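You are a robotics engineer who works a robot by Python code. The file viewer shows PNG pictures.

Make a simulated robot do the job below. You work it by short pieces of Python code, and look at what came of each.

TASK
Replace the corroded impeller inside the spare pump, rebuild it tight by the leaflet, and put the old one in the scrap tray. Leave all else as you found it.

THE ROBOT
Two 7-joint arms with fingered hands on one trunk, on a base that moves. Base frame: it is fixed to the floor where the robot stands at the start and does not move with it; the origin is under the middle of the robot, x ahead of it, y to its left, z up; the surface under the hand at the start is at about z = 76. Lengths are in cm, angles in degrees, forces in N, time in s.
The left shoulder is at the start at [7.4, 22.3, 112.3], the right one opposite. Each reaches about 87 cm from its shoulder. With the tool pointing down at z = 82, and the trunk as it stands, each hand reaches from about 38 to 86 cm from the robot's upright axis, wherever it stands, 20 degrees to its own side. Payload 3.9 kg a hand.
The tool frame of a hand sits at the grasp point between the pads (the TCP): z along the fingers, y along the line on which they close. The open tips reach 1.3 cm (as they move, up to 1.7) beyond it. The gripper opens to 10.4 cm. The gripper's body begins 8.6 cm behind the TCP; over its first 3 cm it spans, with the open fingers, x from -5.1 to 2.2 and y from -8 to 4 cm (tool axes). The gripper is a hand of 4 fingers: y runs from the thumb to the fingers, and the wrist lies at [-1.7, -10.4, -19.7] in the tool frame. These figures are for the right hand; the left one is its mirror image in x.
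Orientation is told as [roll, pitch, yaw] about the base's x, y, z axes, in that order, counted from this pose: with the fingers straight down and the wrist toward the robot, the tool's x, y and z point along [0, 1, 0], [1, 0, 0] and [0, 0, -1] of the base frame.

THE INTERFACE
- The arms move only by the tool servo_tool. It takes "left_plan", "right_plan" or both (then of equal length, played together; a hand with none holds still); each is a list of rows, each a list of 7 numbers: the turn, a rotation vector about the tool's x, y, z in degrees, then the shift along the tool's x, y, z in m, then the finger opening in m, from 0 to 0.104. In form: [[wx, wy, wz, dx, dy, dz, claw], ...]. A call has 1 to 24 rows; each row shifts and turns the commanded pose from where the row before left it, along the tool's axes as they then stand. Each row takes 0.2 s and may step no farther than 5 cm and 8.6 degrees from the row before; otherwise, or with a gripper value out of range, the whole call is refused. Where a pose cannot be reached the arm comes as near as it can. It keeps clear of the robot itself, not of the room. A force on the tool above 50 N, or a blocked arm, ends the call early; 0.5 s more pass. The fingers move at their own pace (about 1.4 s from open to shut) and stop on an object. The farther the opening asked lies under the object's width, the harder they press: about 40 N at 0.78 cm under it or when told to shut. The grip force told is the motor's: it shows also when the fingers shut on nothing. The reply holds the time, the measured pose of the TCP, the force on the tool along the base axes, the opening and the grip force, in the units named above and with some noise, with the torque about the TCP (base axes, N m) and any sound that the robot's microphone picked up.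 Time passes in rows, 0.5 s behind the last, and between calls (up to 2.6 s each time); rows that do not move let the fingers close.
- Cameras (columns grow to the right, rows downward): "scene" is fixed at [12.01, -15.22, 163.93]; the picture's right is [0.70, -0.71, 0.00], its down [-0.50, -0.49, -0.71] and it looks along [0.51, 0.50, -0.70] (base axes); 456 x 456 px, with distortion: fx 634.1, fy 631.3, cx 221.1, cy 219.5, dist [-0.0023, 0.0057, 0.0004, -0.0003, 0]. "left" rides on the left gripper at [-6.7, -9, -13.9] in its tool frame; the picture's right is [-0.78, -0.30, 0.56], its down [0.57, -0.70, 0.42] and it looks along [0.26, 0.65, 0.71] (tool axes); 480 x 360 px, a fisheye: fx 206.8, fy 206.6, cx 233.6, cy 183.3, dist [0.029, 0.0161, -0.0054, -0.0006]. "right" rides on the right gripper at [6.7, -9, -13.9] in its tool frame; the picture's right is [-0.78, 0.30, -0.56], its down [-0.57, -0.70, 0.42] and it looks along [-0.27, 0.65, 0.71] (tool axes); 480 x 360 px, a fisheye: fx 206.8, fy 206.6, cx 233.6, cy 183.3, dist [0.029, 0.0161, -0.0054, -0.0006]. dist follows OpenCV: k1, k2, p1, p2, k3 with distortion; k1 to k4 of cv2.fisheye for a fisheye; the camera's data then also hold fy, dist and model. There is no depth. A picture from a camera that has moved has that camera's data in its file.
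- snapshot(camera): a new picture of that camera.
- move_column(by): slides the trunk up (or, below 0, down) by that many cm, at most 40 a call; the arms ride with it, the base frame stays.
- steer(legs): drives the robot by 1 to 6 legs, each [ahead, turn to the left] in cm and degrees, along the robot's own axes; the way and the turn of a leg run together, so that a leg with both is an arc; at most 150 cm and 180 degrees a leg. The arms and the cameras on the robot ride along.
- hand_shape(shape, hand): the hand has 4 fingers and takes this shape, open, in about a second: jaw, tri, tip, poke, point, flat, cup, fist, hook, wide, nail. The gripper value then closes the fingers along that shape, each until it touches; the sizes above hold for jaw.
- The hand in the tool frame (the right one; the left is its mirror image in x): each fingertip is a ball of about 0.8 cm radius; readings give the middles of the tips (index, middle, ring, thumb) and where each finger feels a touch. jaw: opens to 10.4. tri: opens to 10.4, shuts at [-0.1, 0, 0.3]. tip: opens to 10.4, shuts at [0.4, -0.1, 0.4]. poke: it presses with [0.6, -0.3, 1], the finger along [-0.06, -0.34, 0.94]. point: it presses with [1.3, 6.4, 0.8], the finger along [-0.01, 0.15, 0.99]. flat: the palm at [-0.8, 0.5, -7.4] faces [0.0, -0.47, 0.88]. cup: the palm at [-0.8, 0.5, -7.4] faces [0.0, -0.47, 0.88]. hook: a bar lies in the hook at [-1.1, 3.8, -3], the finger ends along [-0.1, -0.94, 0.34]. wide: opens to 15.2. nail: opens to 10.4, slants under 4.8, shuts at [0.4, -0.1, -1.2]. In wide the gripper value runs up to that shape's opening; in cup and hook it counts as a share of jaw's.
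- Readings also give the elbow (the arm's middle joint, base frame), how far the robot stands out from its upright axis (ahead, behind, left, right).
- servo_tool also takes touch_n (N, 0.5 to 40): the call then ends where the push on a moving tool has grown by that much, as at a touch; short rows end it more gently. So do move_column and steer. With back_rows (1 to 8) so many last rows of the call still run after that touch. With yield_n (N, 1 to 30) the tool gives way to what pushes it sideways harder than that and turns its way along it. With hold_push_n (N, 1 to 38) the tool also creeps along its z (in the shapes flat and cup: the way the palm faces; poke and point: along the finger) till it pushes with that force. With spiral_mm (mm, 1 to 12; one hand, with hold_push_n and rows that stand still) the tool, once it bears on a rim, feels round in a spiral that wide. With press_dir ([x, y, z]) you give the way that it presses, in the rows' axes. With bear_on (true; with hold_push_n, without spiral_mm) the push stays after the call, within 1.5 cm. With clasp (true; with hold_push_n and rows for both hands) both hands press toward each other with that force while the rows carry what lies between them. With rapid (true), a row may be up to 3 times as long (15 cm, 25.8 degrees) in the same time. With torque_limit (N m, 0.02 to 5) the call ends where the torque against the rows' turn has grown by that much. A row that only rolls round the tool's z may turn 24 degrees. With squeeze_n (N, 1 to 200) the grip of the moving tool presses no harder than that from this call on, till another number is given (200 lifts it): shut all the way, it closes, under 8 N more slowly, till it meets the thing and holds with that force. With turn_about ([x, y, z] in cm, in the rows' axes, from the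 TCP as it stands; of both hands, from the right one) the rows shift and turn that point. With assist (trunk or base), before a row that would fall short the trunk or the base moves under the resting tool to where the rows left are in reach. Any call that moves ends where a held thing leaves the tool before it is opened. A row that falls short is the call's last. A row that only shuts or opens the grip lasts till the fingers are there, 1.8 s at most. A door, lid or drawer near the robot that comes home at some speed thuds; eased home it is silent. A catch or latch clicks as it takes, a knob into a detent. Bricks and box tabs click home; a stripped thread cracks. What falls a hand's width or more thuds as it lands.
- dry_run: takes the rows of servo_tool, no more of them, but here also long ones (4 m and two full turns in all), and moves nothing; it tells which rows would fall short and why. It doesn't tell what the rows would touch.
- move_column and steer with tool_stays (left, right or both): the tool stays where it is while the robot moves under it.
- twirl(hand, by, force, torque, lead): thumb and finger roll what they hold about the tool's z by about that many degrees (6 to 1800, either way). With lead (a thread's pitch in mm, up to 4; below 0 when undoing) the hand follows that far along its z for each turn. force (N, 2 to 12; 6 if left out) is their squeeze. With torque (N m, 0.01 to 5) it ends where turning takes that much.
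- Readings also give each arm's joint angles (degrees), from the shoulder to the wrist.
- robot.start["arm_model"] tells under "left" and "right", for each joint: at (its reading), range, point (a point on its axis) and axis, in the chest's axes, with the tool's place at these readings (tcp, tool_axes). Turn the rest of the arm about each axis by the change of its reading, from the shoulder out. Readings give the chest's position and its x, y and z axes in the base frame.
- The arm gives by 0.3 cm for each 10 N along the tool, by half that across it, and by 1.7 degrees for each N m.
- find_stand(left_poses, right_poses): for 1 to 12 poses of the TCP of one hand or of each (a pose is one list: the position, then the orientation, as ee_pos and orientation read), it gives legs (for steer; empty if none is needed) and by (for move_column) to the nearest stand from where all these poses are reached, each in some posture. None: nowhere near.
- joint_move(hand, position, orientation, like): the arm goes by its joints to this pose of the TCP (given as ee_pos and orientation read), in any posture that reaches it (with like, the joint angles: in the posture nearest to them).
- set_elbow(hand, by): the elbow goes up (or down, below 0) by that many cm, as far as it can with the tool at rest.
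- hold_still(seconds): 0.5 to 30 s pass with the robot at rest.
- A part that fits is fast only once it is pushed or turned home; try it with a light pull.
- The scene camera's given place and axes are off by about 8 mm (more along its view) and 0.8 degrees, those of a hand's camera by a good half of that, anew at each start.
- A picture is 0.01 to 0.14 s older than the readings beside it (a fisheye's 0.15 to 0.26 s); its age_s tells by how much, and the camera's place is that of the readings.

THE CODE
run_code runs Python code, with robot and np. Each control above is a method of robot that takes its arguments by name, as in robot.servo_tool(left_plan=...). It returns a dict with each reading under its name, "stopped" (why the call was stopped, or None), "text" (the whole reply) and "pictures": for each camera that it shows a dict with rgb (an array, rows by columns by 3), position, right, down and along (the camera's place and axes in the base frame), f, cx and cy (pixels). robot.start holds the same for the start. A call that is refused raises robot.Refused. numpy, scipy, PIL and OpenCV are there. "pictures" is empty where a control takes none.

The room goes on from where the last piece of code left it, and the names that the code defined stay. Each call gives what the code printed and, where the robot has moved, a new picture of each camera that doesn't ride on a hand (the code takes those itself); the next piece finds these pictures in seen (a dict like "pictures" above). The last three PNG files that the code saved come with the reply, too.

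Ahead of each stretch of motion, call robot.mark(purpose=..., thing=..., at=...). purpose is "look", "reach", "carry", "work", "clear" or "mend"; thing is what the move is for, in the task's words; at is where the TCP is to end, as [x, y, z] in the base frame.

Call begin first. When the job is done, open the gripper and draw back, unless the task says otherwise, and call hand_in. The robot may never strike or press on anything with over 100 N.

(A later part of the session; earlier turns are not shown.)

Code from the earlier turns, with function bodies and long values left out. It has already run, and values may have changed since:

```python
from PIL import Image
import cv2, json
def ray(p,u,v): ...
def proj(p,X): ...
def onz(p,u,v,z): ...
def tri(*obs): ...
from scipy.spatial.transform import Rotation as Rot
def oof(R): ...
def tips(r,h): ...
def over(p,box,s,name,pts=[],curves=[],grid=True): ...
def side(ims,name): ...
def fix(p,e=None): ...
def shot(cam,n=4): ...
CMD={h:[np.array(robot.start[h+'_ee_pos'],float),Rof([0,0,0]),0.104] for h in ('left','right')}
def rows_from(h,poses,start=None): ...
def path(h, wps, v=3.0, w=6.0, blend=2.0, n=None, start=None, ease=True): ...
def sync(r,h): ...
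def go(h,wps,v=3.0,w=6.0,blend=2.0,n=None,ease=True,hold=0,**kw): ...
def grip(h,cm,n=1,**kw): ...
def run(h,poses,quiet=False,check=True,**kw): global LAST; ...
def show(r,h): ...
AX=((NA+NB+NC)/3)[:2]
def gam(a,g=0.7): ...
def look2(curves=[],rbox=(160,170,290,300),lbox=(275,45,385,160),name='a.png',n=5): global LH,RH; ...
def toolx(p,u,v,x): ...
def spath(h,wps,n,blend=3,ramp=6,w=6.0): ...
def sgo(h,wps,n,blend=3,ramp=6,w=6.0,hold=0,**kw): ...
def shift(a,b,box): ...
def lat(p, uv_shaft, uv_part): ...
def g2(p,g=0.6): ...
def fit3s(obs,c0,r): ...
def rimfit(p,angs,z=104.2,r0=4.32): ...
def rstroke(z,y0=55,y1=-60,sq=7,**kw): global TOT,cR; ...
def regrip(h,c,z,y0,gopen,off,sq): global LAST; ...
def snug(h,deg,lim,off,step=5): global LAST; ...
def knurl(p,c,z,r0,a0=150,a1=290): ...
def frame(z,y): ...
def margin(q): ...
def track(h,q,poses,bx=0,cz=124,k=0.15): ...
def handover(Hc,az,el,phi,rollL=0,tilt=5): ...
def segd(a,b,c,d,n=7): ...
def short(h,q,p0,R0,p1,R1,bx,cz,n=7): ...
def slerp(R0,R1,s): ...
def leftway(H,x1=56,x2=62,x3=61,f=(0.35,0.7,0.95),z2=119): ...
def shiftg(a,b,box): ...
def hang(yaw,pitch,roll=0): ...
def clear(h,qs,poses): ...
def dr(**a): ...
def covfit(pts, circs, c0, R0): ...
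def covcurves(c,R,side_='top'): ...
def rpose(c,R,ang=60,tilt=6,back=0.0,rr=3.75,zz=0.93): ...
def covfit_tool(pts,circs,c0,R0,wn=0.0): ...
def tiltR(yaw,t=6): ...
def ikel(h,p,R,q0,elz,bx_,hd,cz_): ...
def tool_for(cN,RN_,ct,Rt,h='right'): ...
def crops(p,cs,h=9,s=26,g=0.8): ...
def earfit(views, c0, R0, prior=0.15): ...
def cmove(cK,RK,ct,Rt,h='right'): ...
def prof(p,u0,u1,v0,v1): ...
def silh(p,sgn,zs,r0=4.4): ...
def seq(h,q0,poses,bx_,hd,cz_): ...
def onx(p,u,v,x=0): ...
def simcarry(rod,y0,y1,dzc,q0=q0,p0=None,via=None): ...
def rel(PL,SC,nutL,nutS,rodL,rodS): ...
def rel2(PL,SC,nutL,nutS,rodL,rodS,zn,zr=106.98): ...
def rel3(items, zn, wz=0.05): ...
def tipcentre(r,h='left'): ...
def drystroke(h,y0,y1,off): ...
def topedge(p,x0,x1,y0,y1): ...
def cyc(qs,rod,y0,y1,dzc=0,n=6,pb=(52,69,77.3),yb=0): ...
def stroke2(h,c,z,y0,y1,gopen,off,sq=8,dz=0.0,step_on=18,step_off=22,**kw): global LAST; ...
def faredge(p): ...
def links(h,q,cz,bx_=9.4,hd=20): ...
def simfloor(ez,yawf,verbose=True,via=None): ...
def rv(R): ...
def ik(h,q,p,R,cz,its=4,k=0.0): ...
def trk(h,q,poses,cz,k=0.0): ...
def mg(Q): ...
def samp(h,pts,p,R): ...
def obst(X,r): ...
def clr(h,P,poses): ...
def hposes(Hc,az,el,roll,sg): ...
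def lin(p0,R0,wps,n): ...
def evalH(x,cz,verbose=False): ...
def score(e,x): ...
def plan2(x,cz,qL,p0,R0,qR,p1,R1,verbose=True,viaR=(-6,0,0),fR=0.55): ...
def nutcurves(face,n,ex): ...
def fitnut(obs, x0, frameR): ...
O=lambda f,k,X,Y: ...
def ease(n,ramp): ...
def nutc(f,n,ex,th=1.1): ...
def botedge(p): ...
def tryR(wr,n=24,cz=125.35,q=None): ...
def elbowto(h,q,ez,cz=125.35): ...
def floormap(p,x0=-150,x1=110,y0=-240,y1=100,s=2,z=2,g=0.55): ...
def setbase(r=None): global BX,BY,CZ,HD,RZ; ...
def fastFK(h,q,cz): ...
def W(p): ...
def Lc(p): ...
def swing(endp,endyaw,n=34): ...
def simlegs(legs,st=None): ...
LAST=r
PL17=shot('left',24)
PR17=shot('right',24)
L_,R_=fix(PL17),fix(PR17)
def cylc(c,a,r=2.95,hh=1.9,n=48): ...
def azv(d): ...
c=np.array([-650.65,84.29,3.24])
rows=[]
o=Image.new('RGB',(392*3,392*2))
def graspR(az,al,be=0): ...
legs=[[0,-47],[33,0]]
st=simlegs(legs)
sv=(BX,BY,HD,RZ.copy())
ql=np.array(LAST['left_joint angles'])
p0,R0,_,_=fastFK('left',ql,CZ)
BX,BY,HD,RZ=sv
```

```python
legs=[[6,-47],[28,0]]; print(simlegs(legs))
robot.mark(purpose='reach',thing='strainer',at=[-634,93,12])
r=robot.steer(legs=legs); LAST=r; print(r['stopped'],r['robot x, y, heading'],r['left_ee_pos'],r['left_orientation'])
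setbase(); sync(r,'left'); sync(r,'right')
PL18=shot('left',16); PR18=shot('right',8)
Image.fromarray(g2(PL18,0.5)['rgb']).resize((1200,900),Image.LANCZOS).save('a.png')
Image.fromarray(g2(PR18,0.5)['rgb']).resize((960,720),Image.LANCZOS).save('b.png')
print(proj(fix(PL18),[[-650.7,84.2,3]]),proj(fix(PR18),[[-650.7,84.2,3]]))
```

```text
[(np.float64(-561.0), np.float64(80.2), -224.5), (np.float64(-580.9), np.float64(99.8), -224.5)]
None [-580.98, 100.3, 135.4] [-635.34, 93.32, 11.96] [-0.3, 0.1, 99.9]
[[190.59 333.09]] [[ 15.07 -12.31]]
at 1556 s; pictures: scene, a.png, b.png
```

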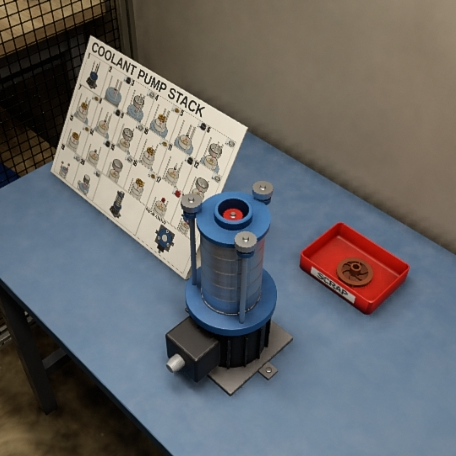

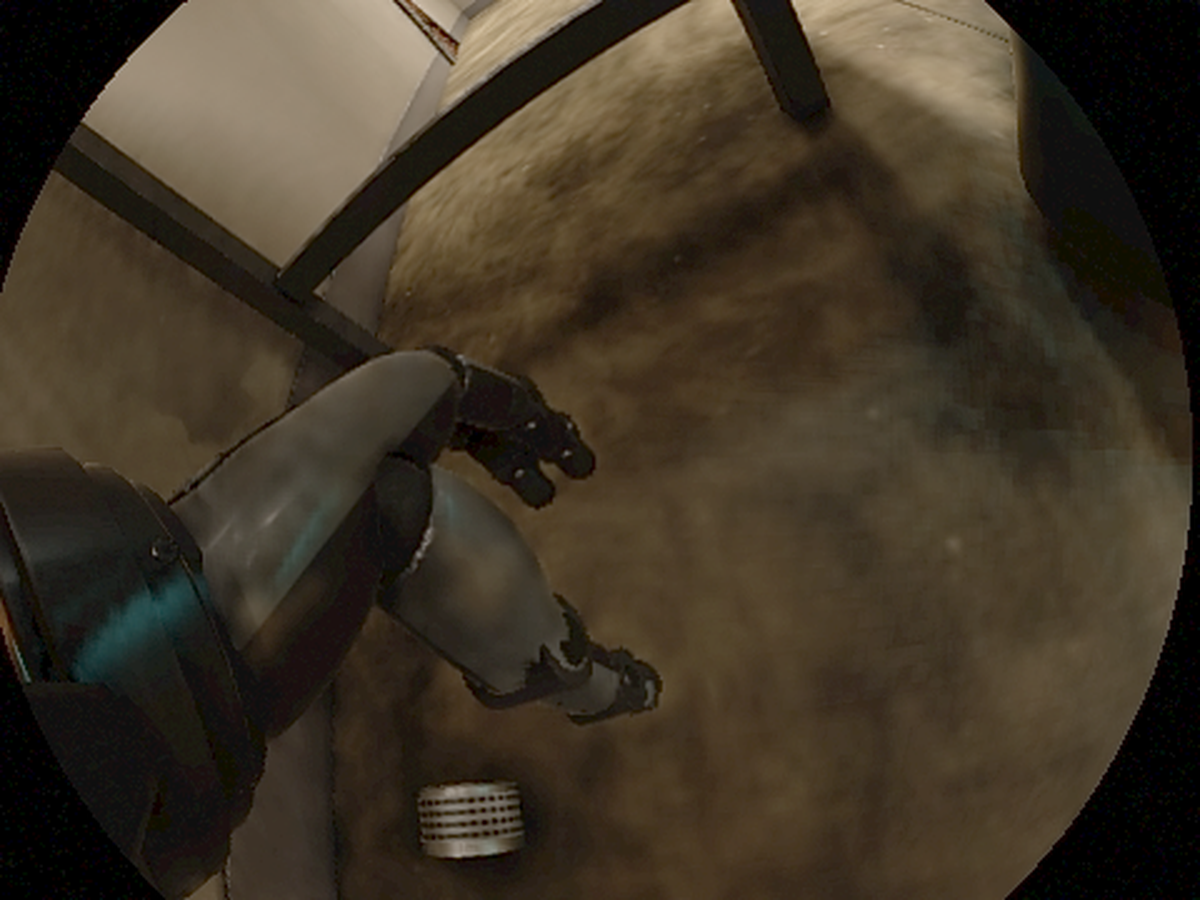

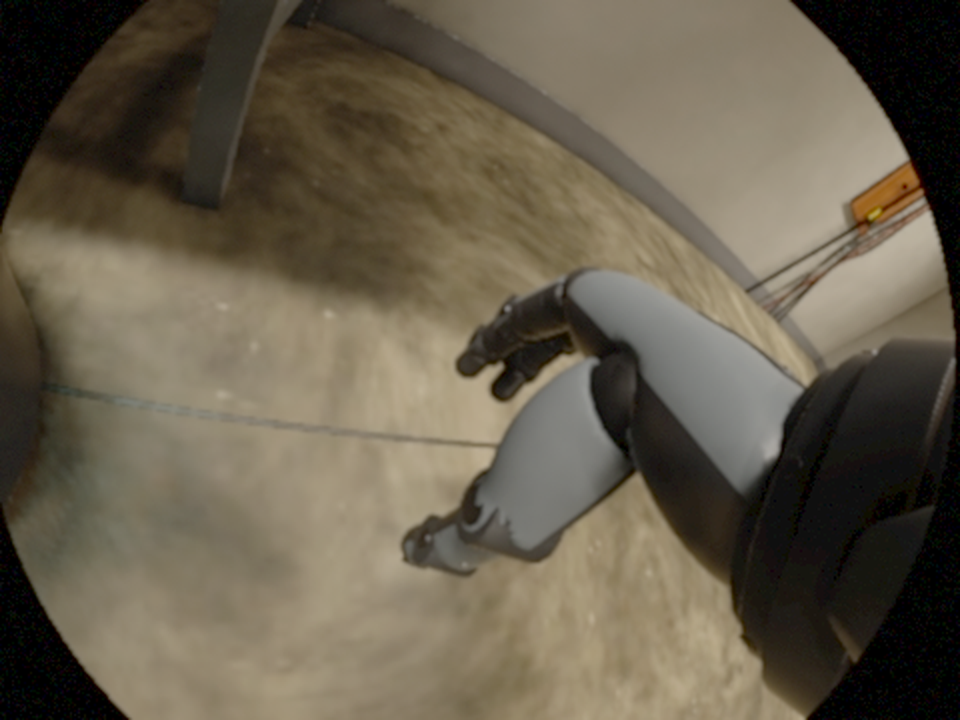

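```python
PL18=shot('left',24); L_=fix(PL18)
c=onz(L_,188.5,328,2.95); print(c)
side([over(g2(L_,0.5),(158,300,220,356),12,None),over(g2(L_,0.5),(158,300,220,356),12,None,curves=cylc(c,azv(-93)))],'a.png')
```

```text
[-651.06   84.98    2.95]
at 1556 s; pictures: a.png
```

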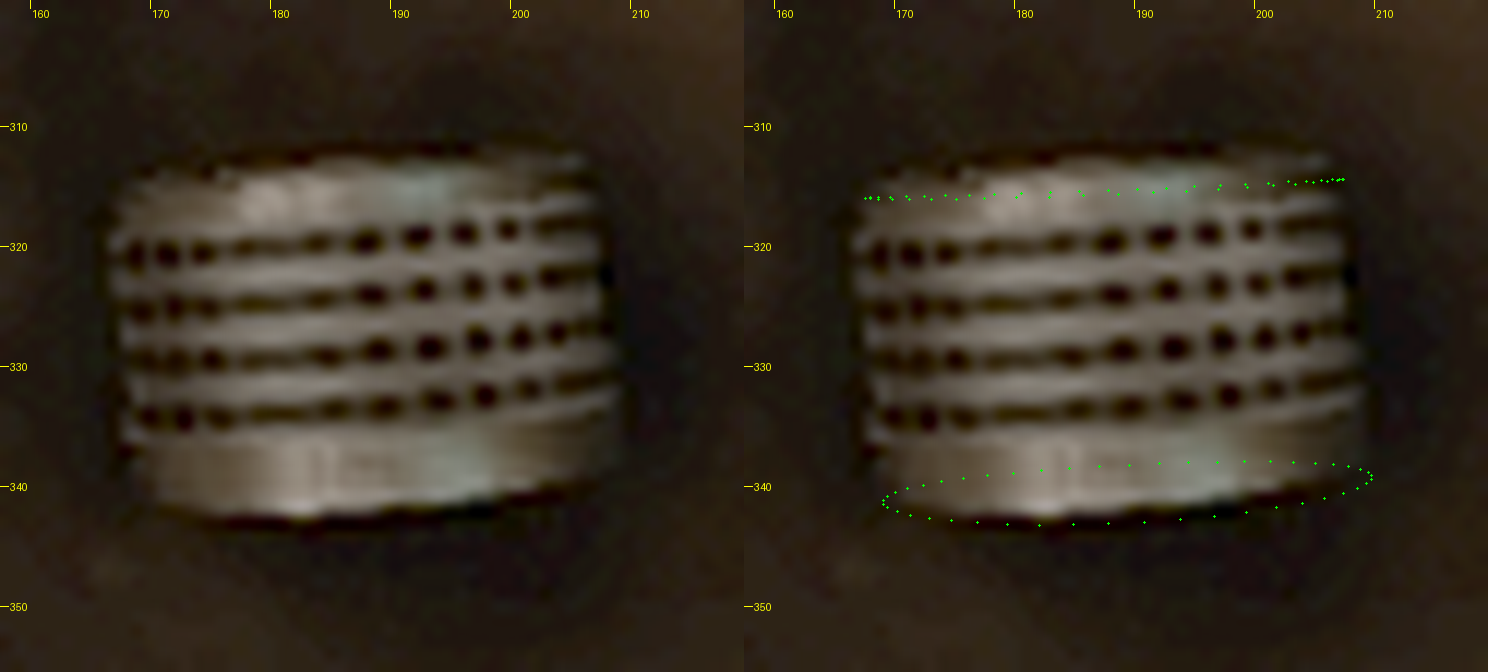

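```python
SC=np.array([-651.1,85.15,2.95]); AZ=-93; AL=30
Rg=graspR(AZ,AL,0); pg=SC-Rg@[0,0,0.33]; ph=pg-Rg[:,2]*7.0
print(ph,oof(Rg))
ps=spath('left',[((ph+CMD['left'][0])/2+[0,0,1.0],slerp(CMD['left'][1],Rg,0.55),8.5),(ph,Rg,8.8)],16,ramp=4)
Q,P,E=trk('left',LAST['left_joint angles'],ps,CZ,k=10); print(E,mg(Q),Q[-1].round(),P[-1][3], dr(left_plan=rows_from('left',ps)))
robot.mark(purpose='reach',thing='strainer',at=list(ph))
r=run('left',ps+[ps[-1]]*2)
PL19=shot('left',24); L_=fix(PL19)
uv=proj(L_,[SC])[0]; print(uv); b=(int(uv[0]-50),int(uv[1]-50),int(uv[0]+50),int(uv[1]+50))
side([over(g2(L_,0.5),b,8,None),over(g2(L_,0.5),b,8,None,curves=cylc(SC,azv(AZ),hh=2.0))],'a.png')
Image.fromarray(g2(PL19,0.5)['rgb']).resize((960,720),Image.LANCZOS).save('b.png')
```

```text
[-650.91   88.81    9.3 ] [ 30.   0. 177.]
0.0004115825317438766 29.71691049330309 [ -5.  20.   6.  80. -26. -64.  37.] [-609.07   82.24   32.36] ok
left t 1560.7 stop: None pos [-650.86, 88.57, 9.32] ori [29.9, 0.1, 176.7] F [-0.5, -0.5, 0.6] T [-0.01, 0.0, 0.01] w 8.7 gf 0.0 | cmd [-650.91   88.81    9.3 ] | settled [-650.91   88.72    9.32] | q [ -5  21   6  81 -25 -64  37]
   > left_mean force: [-0.14, 0.16, 0.06]
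[269.41 241.39]
at 1561 s; pictures: scene, a.png, b.png
```

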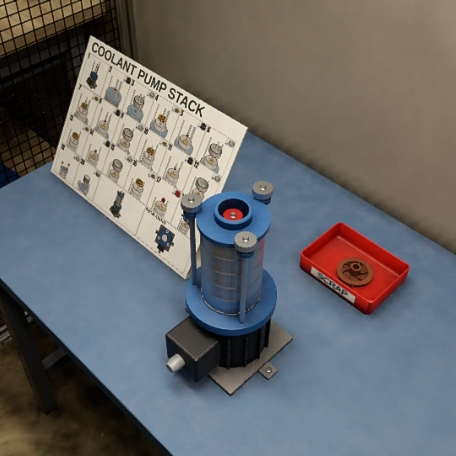

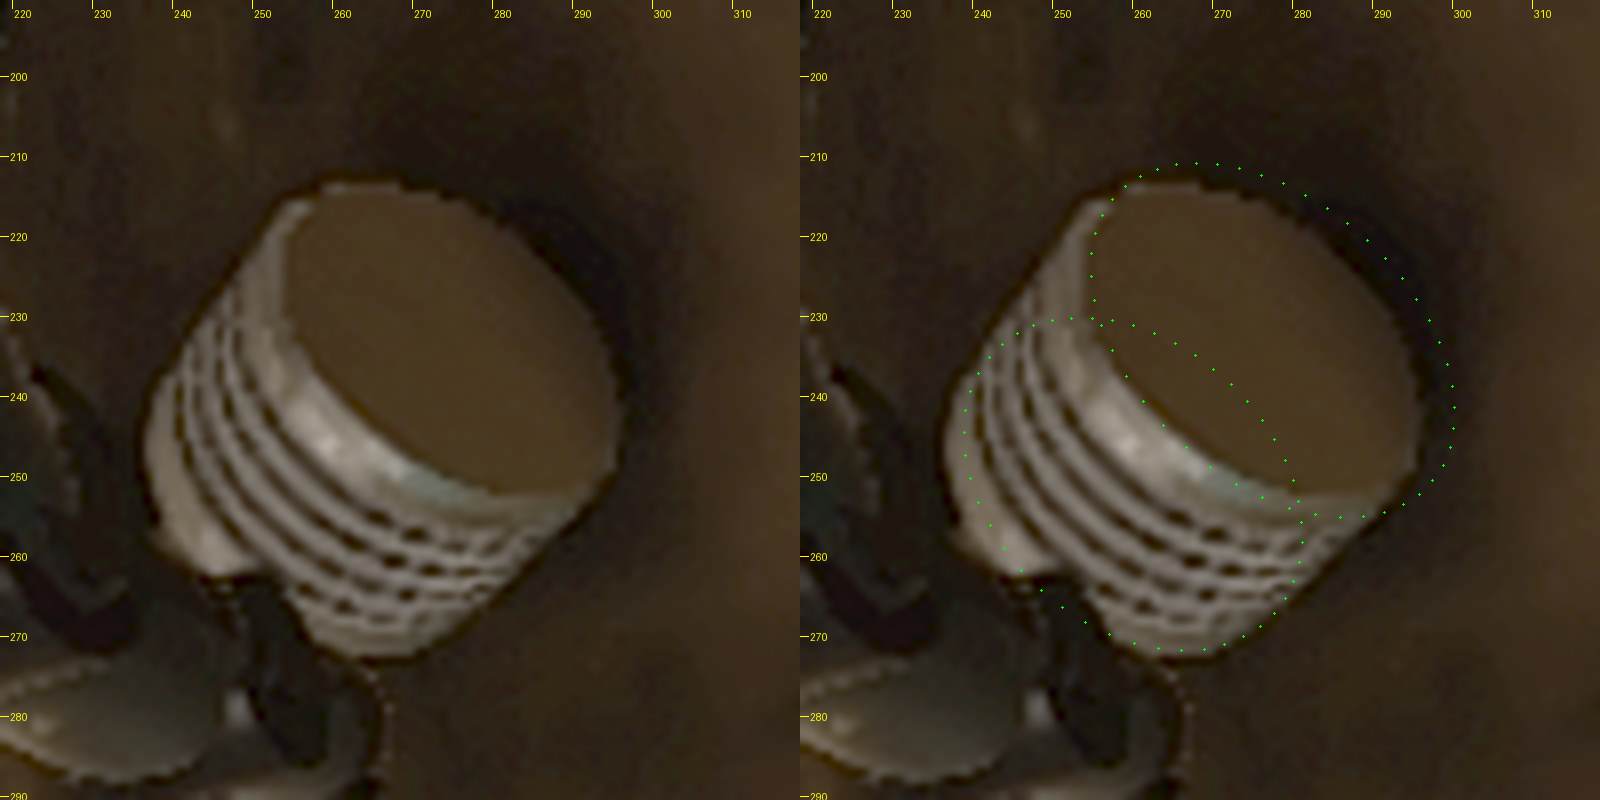

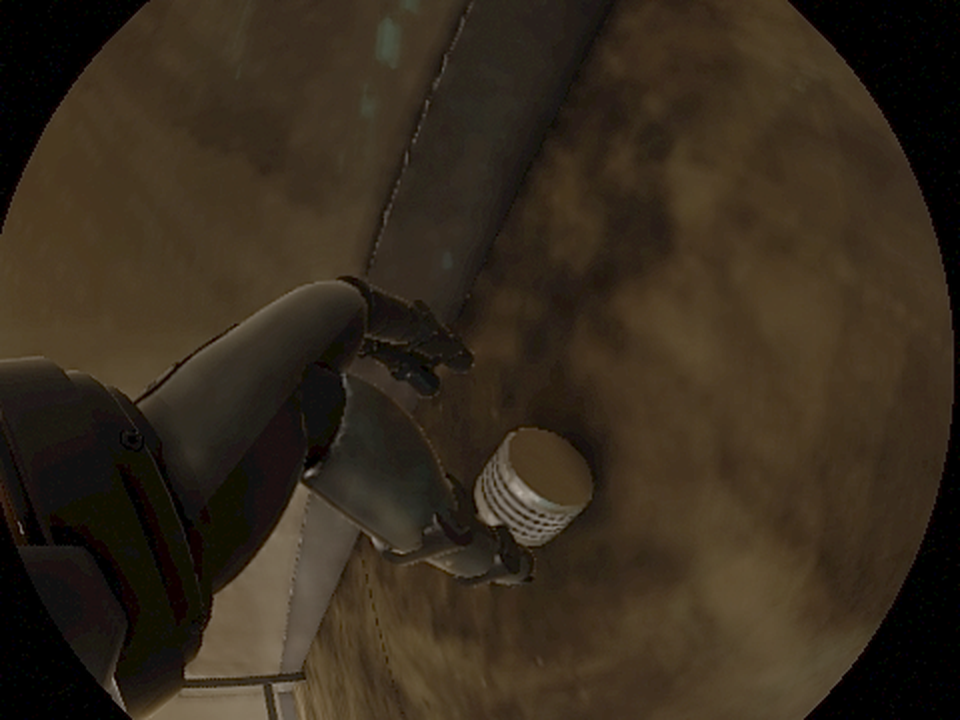

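```python
from scipy.optimize import least_squares
def ringpts(c,a,r,n=360):
    return cylc(c,a,r,0,n)[0]
def dcurve(p,uv,C):
    q=proj(p,C); out=[]
    for w in np.atleast_2d(uv):
        d=np.linalg.norm(q-w,axis=1); i=d.argmin(); t=q[(i+1)%(len(q)-1)]-q[i-1 if i else -2]; t/=np.linalg.norm(t); e=w-q[i]; out.append(e[0]*t[1]-e[1]*t[0])
    return np.array(out)
def dsil(p,uv,c,a,r):
    out=[]
    for u,v in uv:
        o,d=ray(p,u,v); n=np.cross(d,a); n/=np.linalg.norm(n); out.append((abs((o-c)@n)-r)*p['f']/np.linalg.norm(o-c))
    return np.array(out)
cv=lambda pts,o,s: np.array(pts)/s-0.5+o
face19=cv([(325,195),(400,187),(470,206),(540,258),(590,320),(615,400),(608,470),(575,494),(500,492),(440,470),(380,430),(320,370),(288,310),(288,240)],[219,191],8)
rim19=cv([(145,440),(148,490),(160,392),(380,657),(440,645),(345,655)],[219,191],8)
sil19=cv([(268,228),(225,298),(560,535),(490,605)],[219,191],8)
sil18=[(166.7,320),(168,335),(207.3,318),(208.7,332)]; rim18=[(172,342),(182,342.7),(200,341)]; face18=[(180,313),(190,312.5),(200,312.3)]
A,B=fix(PL19),fix(PL18)
def res(x):
    c=x[:3]; a=azv(x[3]); hh,r,rt=x[4:7]
    return np.concatenate([dcurve(A,face19,ringpts(c-a*hh,a,rt)),dcurve(A,rim19,ringpts(c+a*hh,a,r)),dsil(A,sil19,c,a,r),
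      0.7*dsil(B,sil18,c,a,r),0.7*dcurve(B,rim18,ringpts(c+a*hh,a,r)),0.7*dcurve(B,face18,ringpts(c-a*hh,a,rt)),[(c[2]-r)*3]])
s=least_squares(res,[*SC,AZ,2.0,2.95,2.75],diff_step=None,x_scale=[1,1,1,5,1,1,1]); print(s.x,np.sqrt(np.mean(s.fun**2)),s.fun.round(1))
x=s.x; c=x[:3]; a=azv(x[3])
side([over(g2(A,0.5),b,7,None,curves=[ringpts(c-a*x[4],a,x[6],60),ringpts(c+a*x[4],a,x[5],60)]),over(g2(B,0.5),(158,300,220,356),11,None,curves=[ringpts(c-a*x[4],a,x[6],60),ringpts(c+a*x[4],a,x[5],60)])],'a.png')
print('tips',tips(LAST,'left')); print(proj(A,tips(LAST,'left')))
```

```text
[-651.03   85.12    3.27  -89.53    1.97    2.96    2.68] 0.5049255051971554 [ 0.3 -0.1  0.1 -0.5 -0.7 -1.1  0.9  1.  -0.1 -0.5 -0.7 -0.2  0.2  0.2
  0.3  0.7 -0.1 -0.5 -0.1 -0.4  0.2 -0.2 -0.2  0.  -0.6 -0.5  0.7  0.3
 -0.4  0.1  0.3 -0.6 -0.5 -0.1  0.9]
tips [[-655.86   89.68    8.35]
 [-656.05   87.75    9.51]
 [-650.12   88.66   15.45]
 [-645.54   88.07    9.07]]
[[230.15 180.91]
 [213.26 192.56]
 [164.69 234.66]
 [256.07 283.93]]
at 1561 s; pictures: a.png
```

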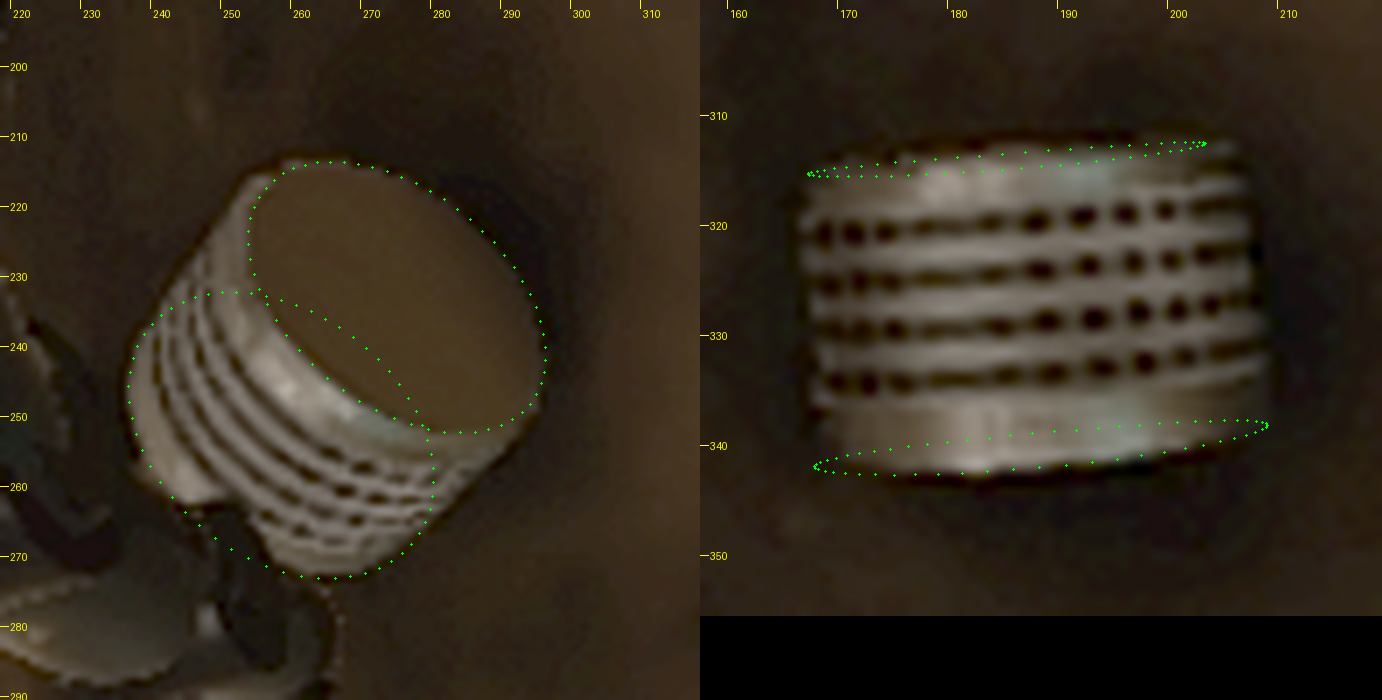

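```python
SC=np.array([-651.03,85.12,3.08]); AZ=-90.5
Rg=graspR(AZ,AL,0); pg=SC-Rg@[0,0,0.33]
robot.mark(purpose='reach',thing='strainer',at=list(pg))
r=go('left',[(pg-Rg[:,2]*3.0,Rg,8.0),(pg,Rg,7.4)],v=1.2,blend=1,hold=2,touch_n=3)
PL20=shot('left',24); A=fix(PL20)
T=tips(LAST,'left'); print(T, LAST['left_fingertips'])
uv=proj(A,[SC])[0]; print(uv); b=(int(uv[0]-65),int(uv[1]-65),int(uv[0]+65),int(uv[1]+65))
c=x[:3]; a=azv(x[3])
side([over(g2(A,0.5),b,6,None),over(g2(A,0.5),b,6,None,pts=T,curves=[ringpts(c-a*x[4],a,x[6],60),ringpts(c+a*x[4],a,x[5],60)])],'a.png'); print(b)
```

```text
left t 1564.1 stop: None pos [-650.98, 85.33, 3.47] ori [30.1, -0.1, 179.2] F [0.8, 0.0, -1.1] T [0.03, -0.02, -0.01] w 7.29 gf 0.1 | cmd [-651.03   85.28    3.37] | settled [-650.81   85.27    3.38] | q [ -4  21   6  67 -28 -55  45]
   > left_mean force: [-0.04, 0.06, 0.25]
[[-655.52   86.15    2.66]
 [-655.49   84.3     3.7 ]
 [-650.23   85.47    9.6 ]
 [-646.33   85.05    3.18]] [[-1.06, 4.55, 0.33], [1.06, 4.5, 0.36], [2.94, -0.74, -5.38], [0.04, -4.65, 0.35]]
[235.59 224.33]
(170, 159, 300, 289)
at 1564 s; pictures: scene, a.png
```

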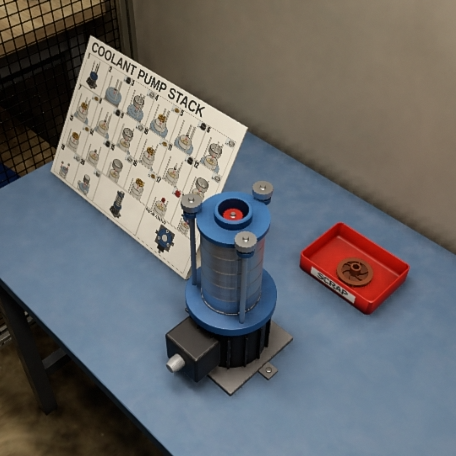

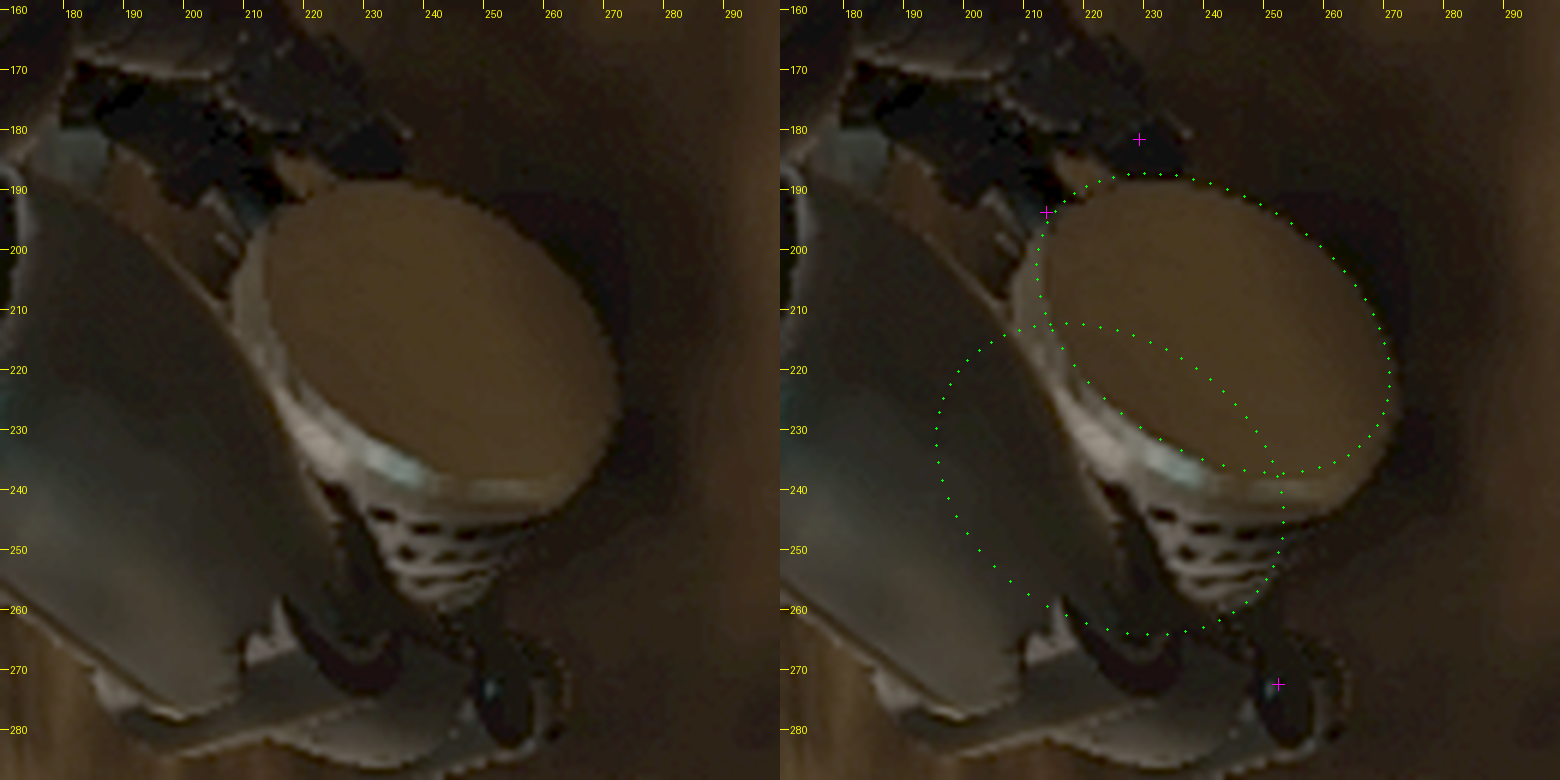

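```python
robot.mark(purpose='reach',thing='strainer',at=list(pg))
r=grip('left',0,n=2,squeeze_n=6)
print(r['left_fingertips'])
PL21=shot('left',16); A=fix(PL21); T=tips(LAST,'left'); print(T)
side([over(g2(fix(PL20),0.5),b,6,None),over(g2(A,0.5),b,6,None,pts=T)],'a.png')
```

```text
left t 1565.6 stop: None pos [-650.99, 85.34, 3.51] ori [30.1, -0.1, 179.2] F [0.8, 0.2, 0.8] T [0.0, 0.0, -0.01] w 5.46 gf 5.6 | cmd [-651.03   85.28    3.37] | settled [-650.82   85.28    3.41] | q [ -4  21   6  67 -28 -55  45]
   > left_mean force: [-0.11, -0.04, 0.14]
   > left_touch: [[-0.92, 3.01, 0.43], [0.99, 2.92, 0.53], -, [0.01, -2.85, 0.42]]
[[-1.0, 3.55, 0.49], [1.11, 3.51, 0.44], [3.01, -0.69, -5.62], [0.02, -3.45, 0.31]]
[[-654.53   86.01    2.59]
 [-654.52   84.21    3.69]
 [-650.29   85.54    9.88]
 [-647.54   85.12    3.25]]
at 1566 s; pictures: scene, a.png
```

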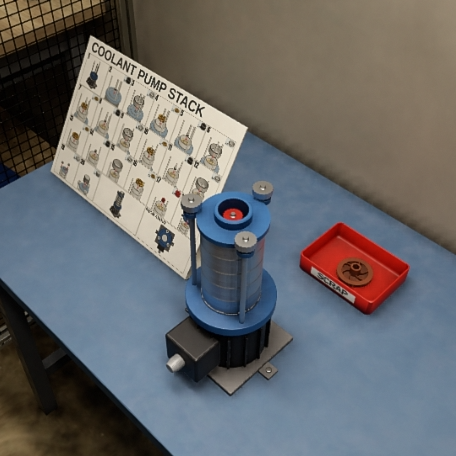

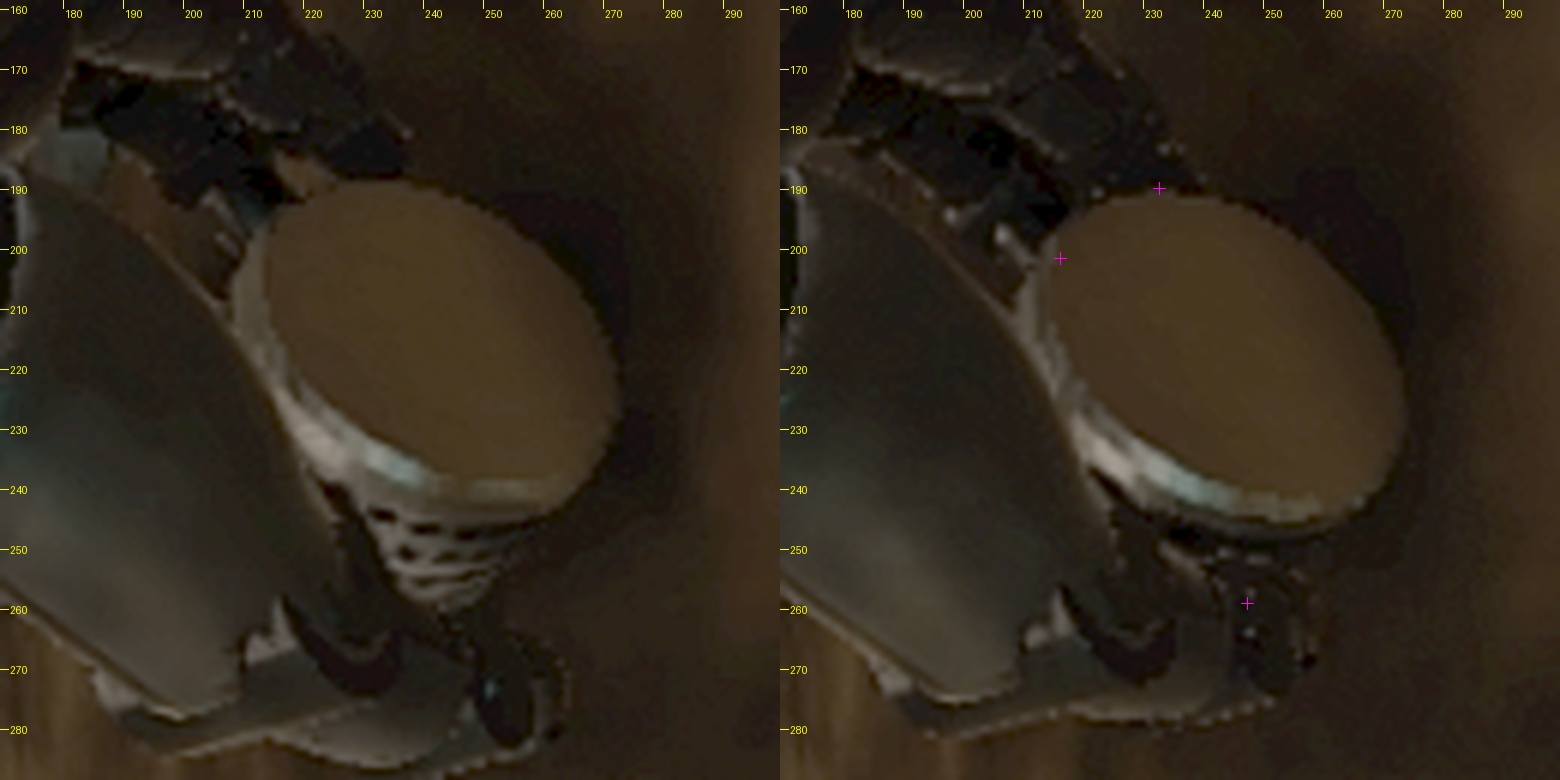

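```python
robot.mark(purpose='carry',thing='strainer',at=list(pg+[0,0,2]))
r=go('left',[(pg+[0,0,2.0],Rg,None)],v=0.7,hold=2); print(r['left_fingertips'])
PL22=shot('left',16)
r=robot.hold_still(seconds=4); LAST=r; show(r,'left'); print(r['left_fingertips'])
PL23=shot('left',16)
bb=(195,175,285,260)
side([over(g2(p,0.45),bb,6,None) for p in (PL21,PL22,PL23)],'a.png')
```

```text
left t 1567.2 stop: None pos [-650.96, 85.32, 5.54] ori [30.1, -0.1, 179.2] F [0.2, -0.7, -0.6] T [-0.02, -0.03, -0.04] w 5.38 gf 6.0 | cmd [-651.03   85.28    5.37] | settled [-650.92   85.38    5.6 ] | q [ -6  21   7  73 -26 -58  42]
   > left_mean force: [0.06, -0.08, -0.68]
   > left_touch: [[-0.9, 2.98, 0.24], [0.99, 2.87, 0.44], -, [-0.06, -2.9, 0.37]]
[[-1.0, 3.55, 0.49], [1.11, 3.51, 0.44], [3.08, -0.44, -6.37], [0.02, -3.45, 0.31]]
left t 1571.2 stop: None pos [-650.97, 85.33, 5.54] ori [30.1, -0.1, 179.2] F [0.7, 0.0, 0.0] T [-0.01, 0.0, 0.03] w 5.38 gf 6.3 | cmd [-651.03   85.28    5.37] | settled [-650.93   85.39    5.59] | q [ -6  21   7  73 -26 -58  42]
   > left_mean force: [0.09, 0.04, -0.61]
   > left_touch: [[-0.86, 3.03, 0.26], [0.96, 2.96, 0.49], -, [-0.09, -2.83, 0.43]]
[[-1.0, 3.55, 0.49], [1.11, 3.51, 0.44], [3.08, -0.44, -6.37], [0.02, -3.45, 0.31]]
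at 1571 s; pictures: scene, a.png
```

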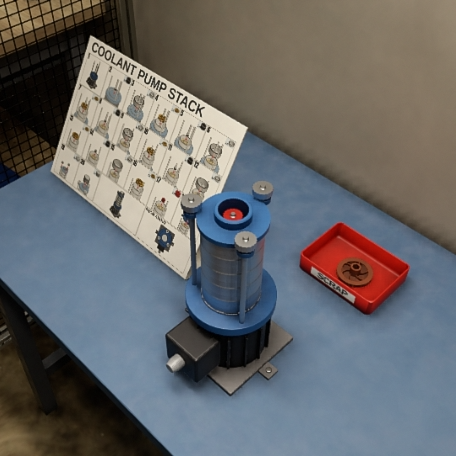

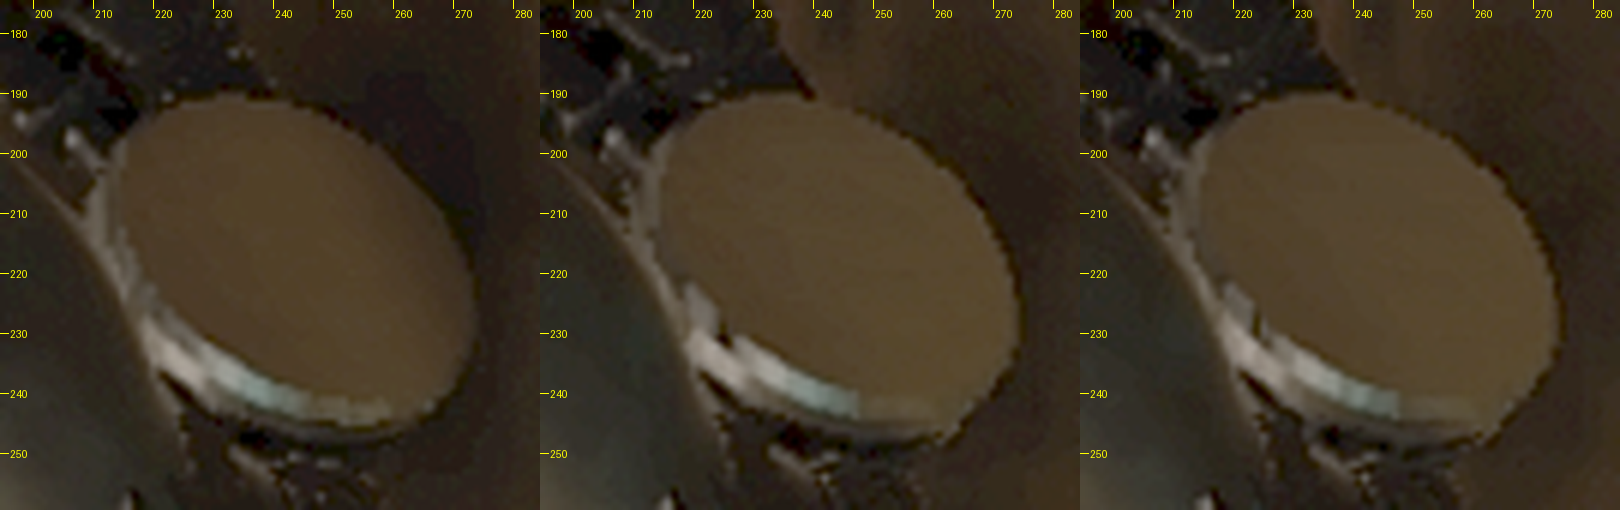

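```python
def eccshift(p,q,bb):
    a=cv2.cvtColor(g2(p,0.45)['rgb'][bb[1]:bb[3],bb[0]:bb[2]],cv2.COLOR_RGB2GRAY).astype(np.float32); b_=cv2.cvtColor(g2(q,0.45)['rgb'][bb[1]:bb[3],bb[0]:bb[2]],cv2.COLOR_RGB2GRAY).astype(np.float32)
    return cv2.findTransformECC(a,b_,np.eye(2,3,dtype=np.float32),cv2.MOTION_TRANSLATION)[1][:,2]
print(eccshift(PL22,PL23,(222,195,280,250)))
def placeR(h,al=30):
    hv=azv(h); z=hv*np.cos(np.radians(al))-np.array([0,0,1.])*np.sin(np.radians(al)); return frame(z,np.cross([0,0,1.],hv))
setbase(); ql=np.array(LAST['left_joint angles'])
print('now local',Lc(CMD['left'][0]))
for hrel,pc in ((-60,[42,34,32]),(-50,[42,36,32]),(-75,[42,32,32])):
    Rc=placeR(HD+hrel); p0=CMD['left'][0]
    ps=spath('left',[(p0+[2,0,7],slerp(CMD['left'][1],Rc,0.1),None),(W(pc),Rc,None)],24,ramp=5)
    Q,P,E=trk('left',ql,ps,CZ,k=10)
    print(hrel,'E',round(E,3),'mg',round(mg(Q)),Q[-1].round(),'elbow',Lc(P[-1][3]).round(),'wrist',Lc(P[-1][5]).round(),'maxz',P[:,3:,2].max().round(),W(pc).round(),dr(left_plan=rows_from('left',ps)) if max(np.linalg.norm(np.array(rows_from('left',ps))[:,:3],axis=1))<8.6 else 'fast')
    sv=(BX,BY,HD,RZ.copy())
    for st in ((9.4,0,20),(4,8,5),(2,18,0)):
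        BX,BY,HD=st; RZ=Rot.from_euler('z',HD,degrees=True).as_matrix()
        pa,Ra,_,_=fastFK('left',Q[-1],125.3); Rp=placeR(-70); pp=np.array([AX[0],AX[1],107.9])
        p2=path('left',[(pp+[-4,8,8],Rp,0),(pp+[0,0,4],Rp,0),(pp,Rp,0)],start=(pa,Ra,0))
        Q2,P2,E2=trk('left',Q[-1],p2,125.3,k=10)
        print('    ',st,'start',pa.round(),'E',round(E2,3),'mg',round(mg(Q2)),Q2[-1].round(),'elbow',P2[-1][3].round(),'wrist',P2[-1][5].round())
    BX,BY,HD,RZ=sv
```

```text
[-0.03  0.02]
now local [39.23 59.94  5.37]
-60 E 0.001 mg 8 [-28.   6.  28. 136.  64. -62.  27.] elbow [-5. 26. 33.] wrist [24. 44. 40.] maxz 41.0 [-635.  106.   32.] ok
     (9.4, 0, 20) start [37. 46. 98.] E 0.0 mg 4 [  6.  28. -11. 131.  52. -61.  56.] elbow [  9.  37. 100.] wrist [ 41.  38. 116.]
     (4, 8, 5) start [43. 46. 98.] E 0.0 mg 0 [ -1.  24.  -9. 135.  36. -60.  65.] elbow [11. 42. 99.] wrist [ 41.  38. 116.]
     (2, 18, 0) start [44. 52. 98.] E 0.001 mg -4 [  2.  17. -20. 133.  16. -61.  76.] elbow [13. 48. 98.] wrist [ 41.  38. 116.]
-50 E 0.001 mg 6 [-31.   3.  25. 138.  54. -55.  34.] elbow [-7. 24. 34.] wrist [23. 43. 40.] maxz 41.0 [-636.  104.   32.] ok
     (9.4, 0, 20) start [37. 48. 98.] E 0.0 mg 2 [  6.  28. -11. 131.  52. -60.  57.] elbow [  9.  38. 100.] wrist [ 41.  38. 116.]
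     (4, 8, 5) start [43. 48. 98.] E 0.0 mg -1 [ -1.  25.  -9. 135.  36. -60.  66.] elbow [11. 43. 99.] wrist [ 41.  38. 116.]
     (2, 18, 0) start [44. 54. 98.] E 0.001 mg -4 [  2.  17. -20. 133.  16. -61.  76.] elbow [13. 48. 98.] wrist [ 41.  38. 116.]
-75 E 0.003 mg 14 [-23.  13.  30. 130.  77. -72.  19.] elbow [-3. 30. 33.] wrist [27. 47. 40.] maxz 42.0 [-633.  107.   32.] ok
     (9.4, 0, 20) start [38. 44. 98.] E 0.004 mg 7 [  6.  29. -11. 131.  52. -60.  57.] elbow [  9.  38. 100.] wrist [ 41.  38. 116.]
     (4, 8, 5) start [43. 44. 98.] E 0.0 mg 2 [ -1.  25.  -9. 135.  36. -59.  66.] elbow [11. 43. 99.] wrist [ 41.  38. 116.]
     (2, 18, 0) start [44. 50. 98.] E 0.001 mg -3 [  2.  18. -20. 133.  16. -60.  77.] elbow [13. 48. 98.] wrist [ 41.  38. 116.]
at 1571 s; pictures: scene
```

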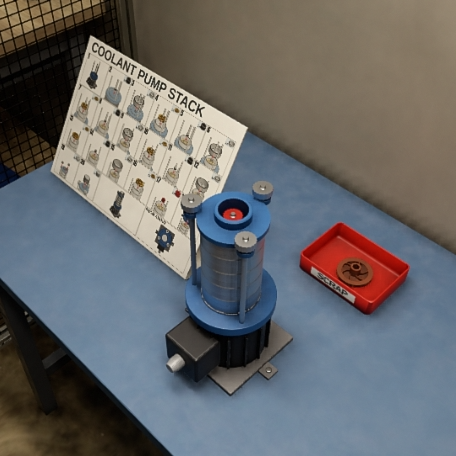

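```python
Rc=placeR(HD-70); p0=CMD['left'][0]; pc=W([46,36,31])
ps=spath('left',[(p0+[2,0,7],slerp(CMD['left'][1],Rc,0.1),None),(pc,Rc,None)],22,ramp=5)
print(max(np.linalg.norm(np.array(rows_from('left',ps))[:,:3],axis=1)))
robot.mark(purpose='carry',thing='strainer',at=list(pc))
r=run('left',ps); print(r['left_fingertips'],r['stands out'])
PL24=shot('left',12)
side([over(g2(p,0.45),bb,6,None) for p in (PL23,PL24)],'a.png')
Image.fromarray(g2(PL24,0.5)['rgb']).resize((960,720),Image.LANCZOS).save('b.png')
```

```text
5.869605925372673
left t 1576.0 stop: None pos [-638.98, 106.95, 31.26] ori [-60.0, 0.2, 155.4] F [0.5, 1.0, 0.0] T [0.02, 0.01, 0.01] w 5.38 gf 6.0 | cmd [-639.    107.07   31.  ] | settled [-638.97  107.1    31.29] | q [-16  13  32 122  73 -71  20]
   > left_touch: [[-0.93, 3.01, 0.3], [1.07, 2.88, 0.47], -, [-0.13, -2.92, 0.41]]
[[-1.0, 3.55, 0.49], [1.11, 3.51, 0.44], [3.08, -0.44, -6.37], [0.02, -3.45, 0.31]] [51.4, 23.5, 54.9, 44.0]
at 1576 s; pictures: scene, a.png, b.png
```

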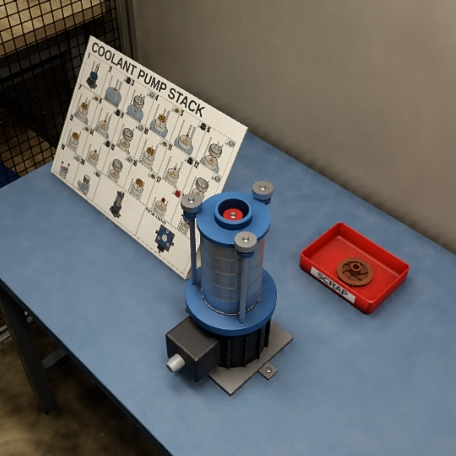

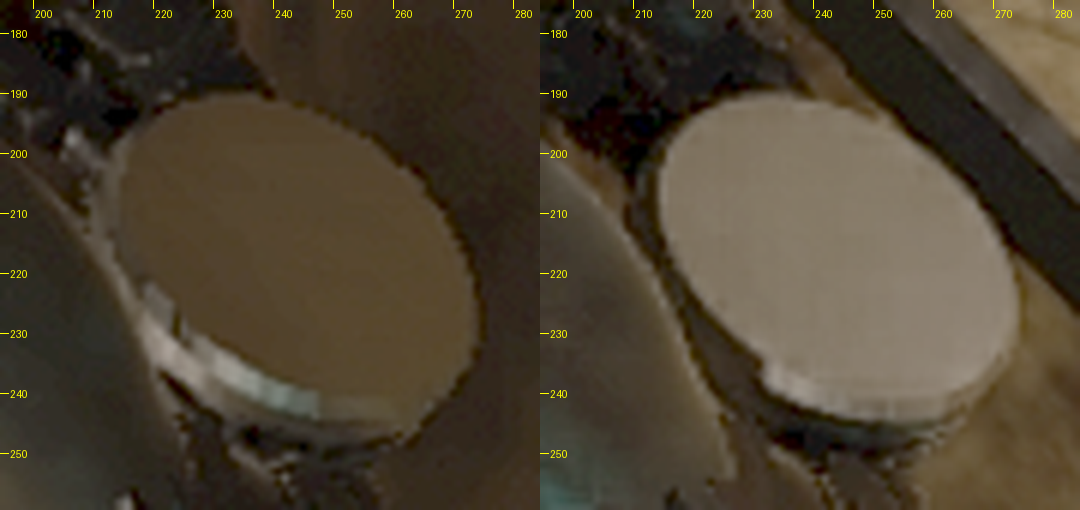

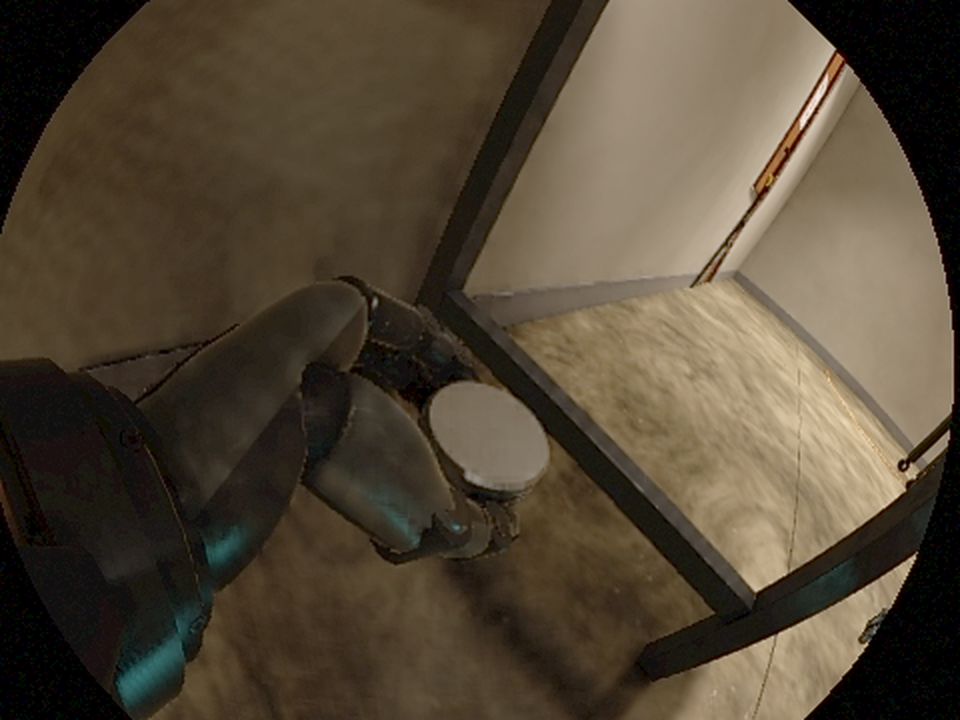

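```python
legs=[[-45,0],[0,-148]]; print(simlegs(legs))
robot.mark(purpose='carry',thing='strainer',at=[-496,94,97])
r=robot.steer(legs=legs); LAST=r; print(r['stopped'],r['robot x, y, heading'],r['left_grip_width'],r['left_fingertips'])
if not r['stopped']:
    r=robot.move_column(by=33); LAST=r; print(r['stopped'],r['chest position'])
    r=robot.move_column(by=33); LAST=r; print(r['stopped'],r['chest position'])
setbase(); sync(r,'left'); sync(r,'right'); show(r,'left'); print(r['left_fingertips'])
PL25=shot('left',12); PR25=shot('right',8)
side([over(g2(p,0.6),bb,6,None) for p in (PL24,PL25)],'a.png')
Image.fromarray(g2(PR25,0.6)['rgb']).resize((960,720),Image.LANCZOS).save('b.png')
```

```text
[(np.float64(-549.0), np.float64(68.6), 135.3), (np.float64(-549.0), np.float64(68.6), -12.7)]
None [-550.27, 68.94, -11.3] 5.31 [[-1.0, 3.55, 0.49], [1.11, 3.51, 0.44], [3.08, -0.44, -6.37], [0.02, -3.45, 0.31]]
None [-549.99, 68.83, 92.2]
None [-549.89, 68.76, 125.53]
left t 1593.6 stop: None pos [-497.96, 95.29, 97.06] ori [-60.0, 0.1, 9.2] F [0.0, 0.4, -0.3] T [0.03, 0.0, 0.02] w 5.4 gf 5.9 | cmd [-497.96   95.29   97.06] | settled [-497.87   95.29   97.06] | q [-16  13  32 122  73 -71  20]
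   > left_touch: [[-0.95, 3.1, 0.25], [1.02, 3.03, 0.58], -, [-0.09, -2.84, 0.49]]
[[-1.0, 3.55, 0.49], [1.11, 3.51, 0.44], [3.03, -0.31, -6.34], [0.02, -3.45, 0.31]]
at 1594 s; pictures: scene, a.png, b.png
```

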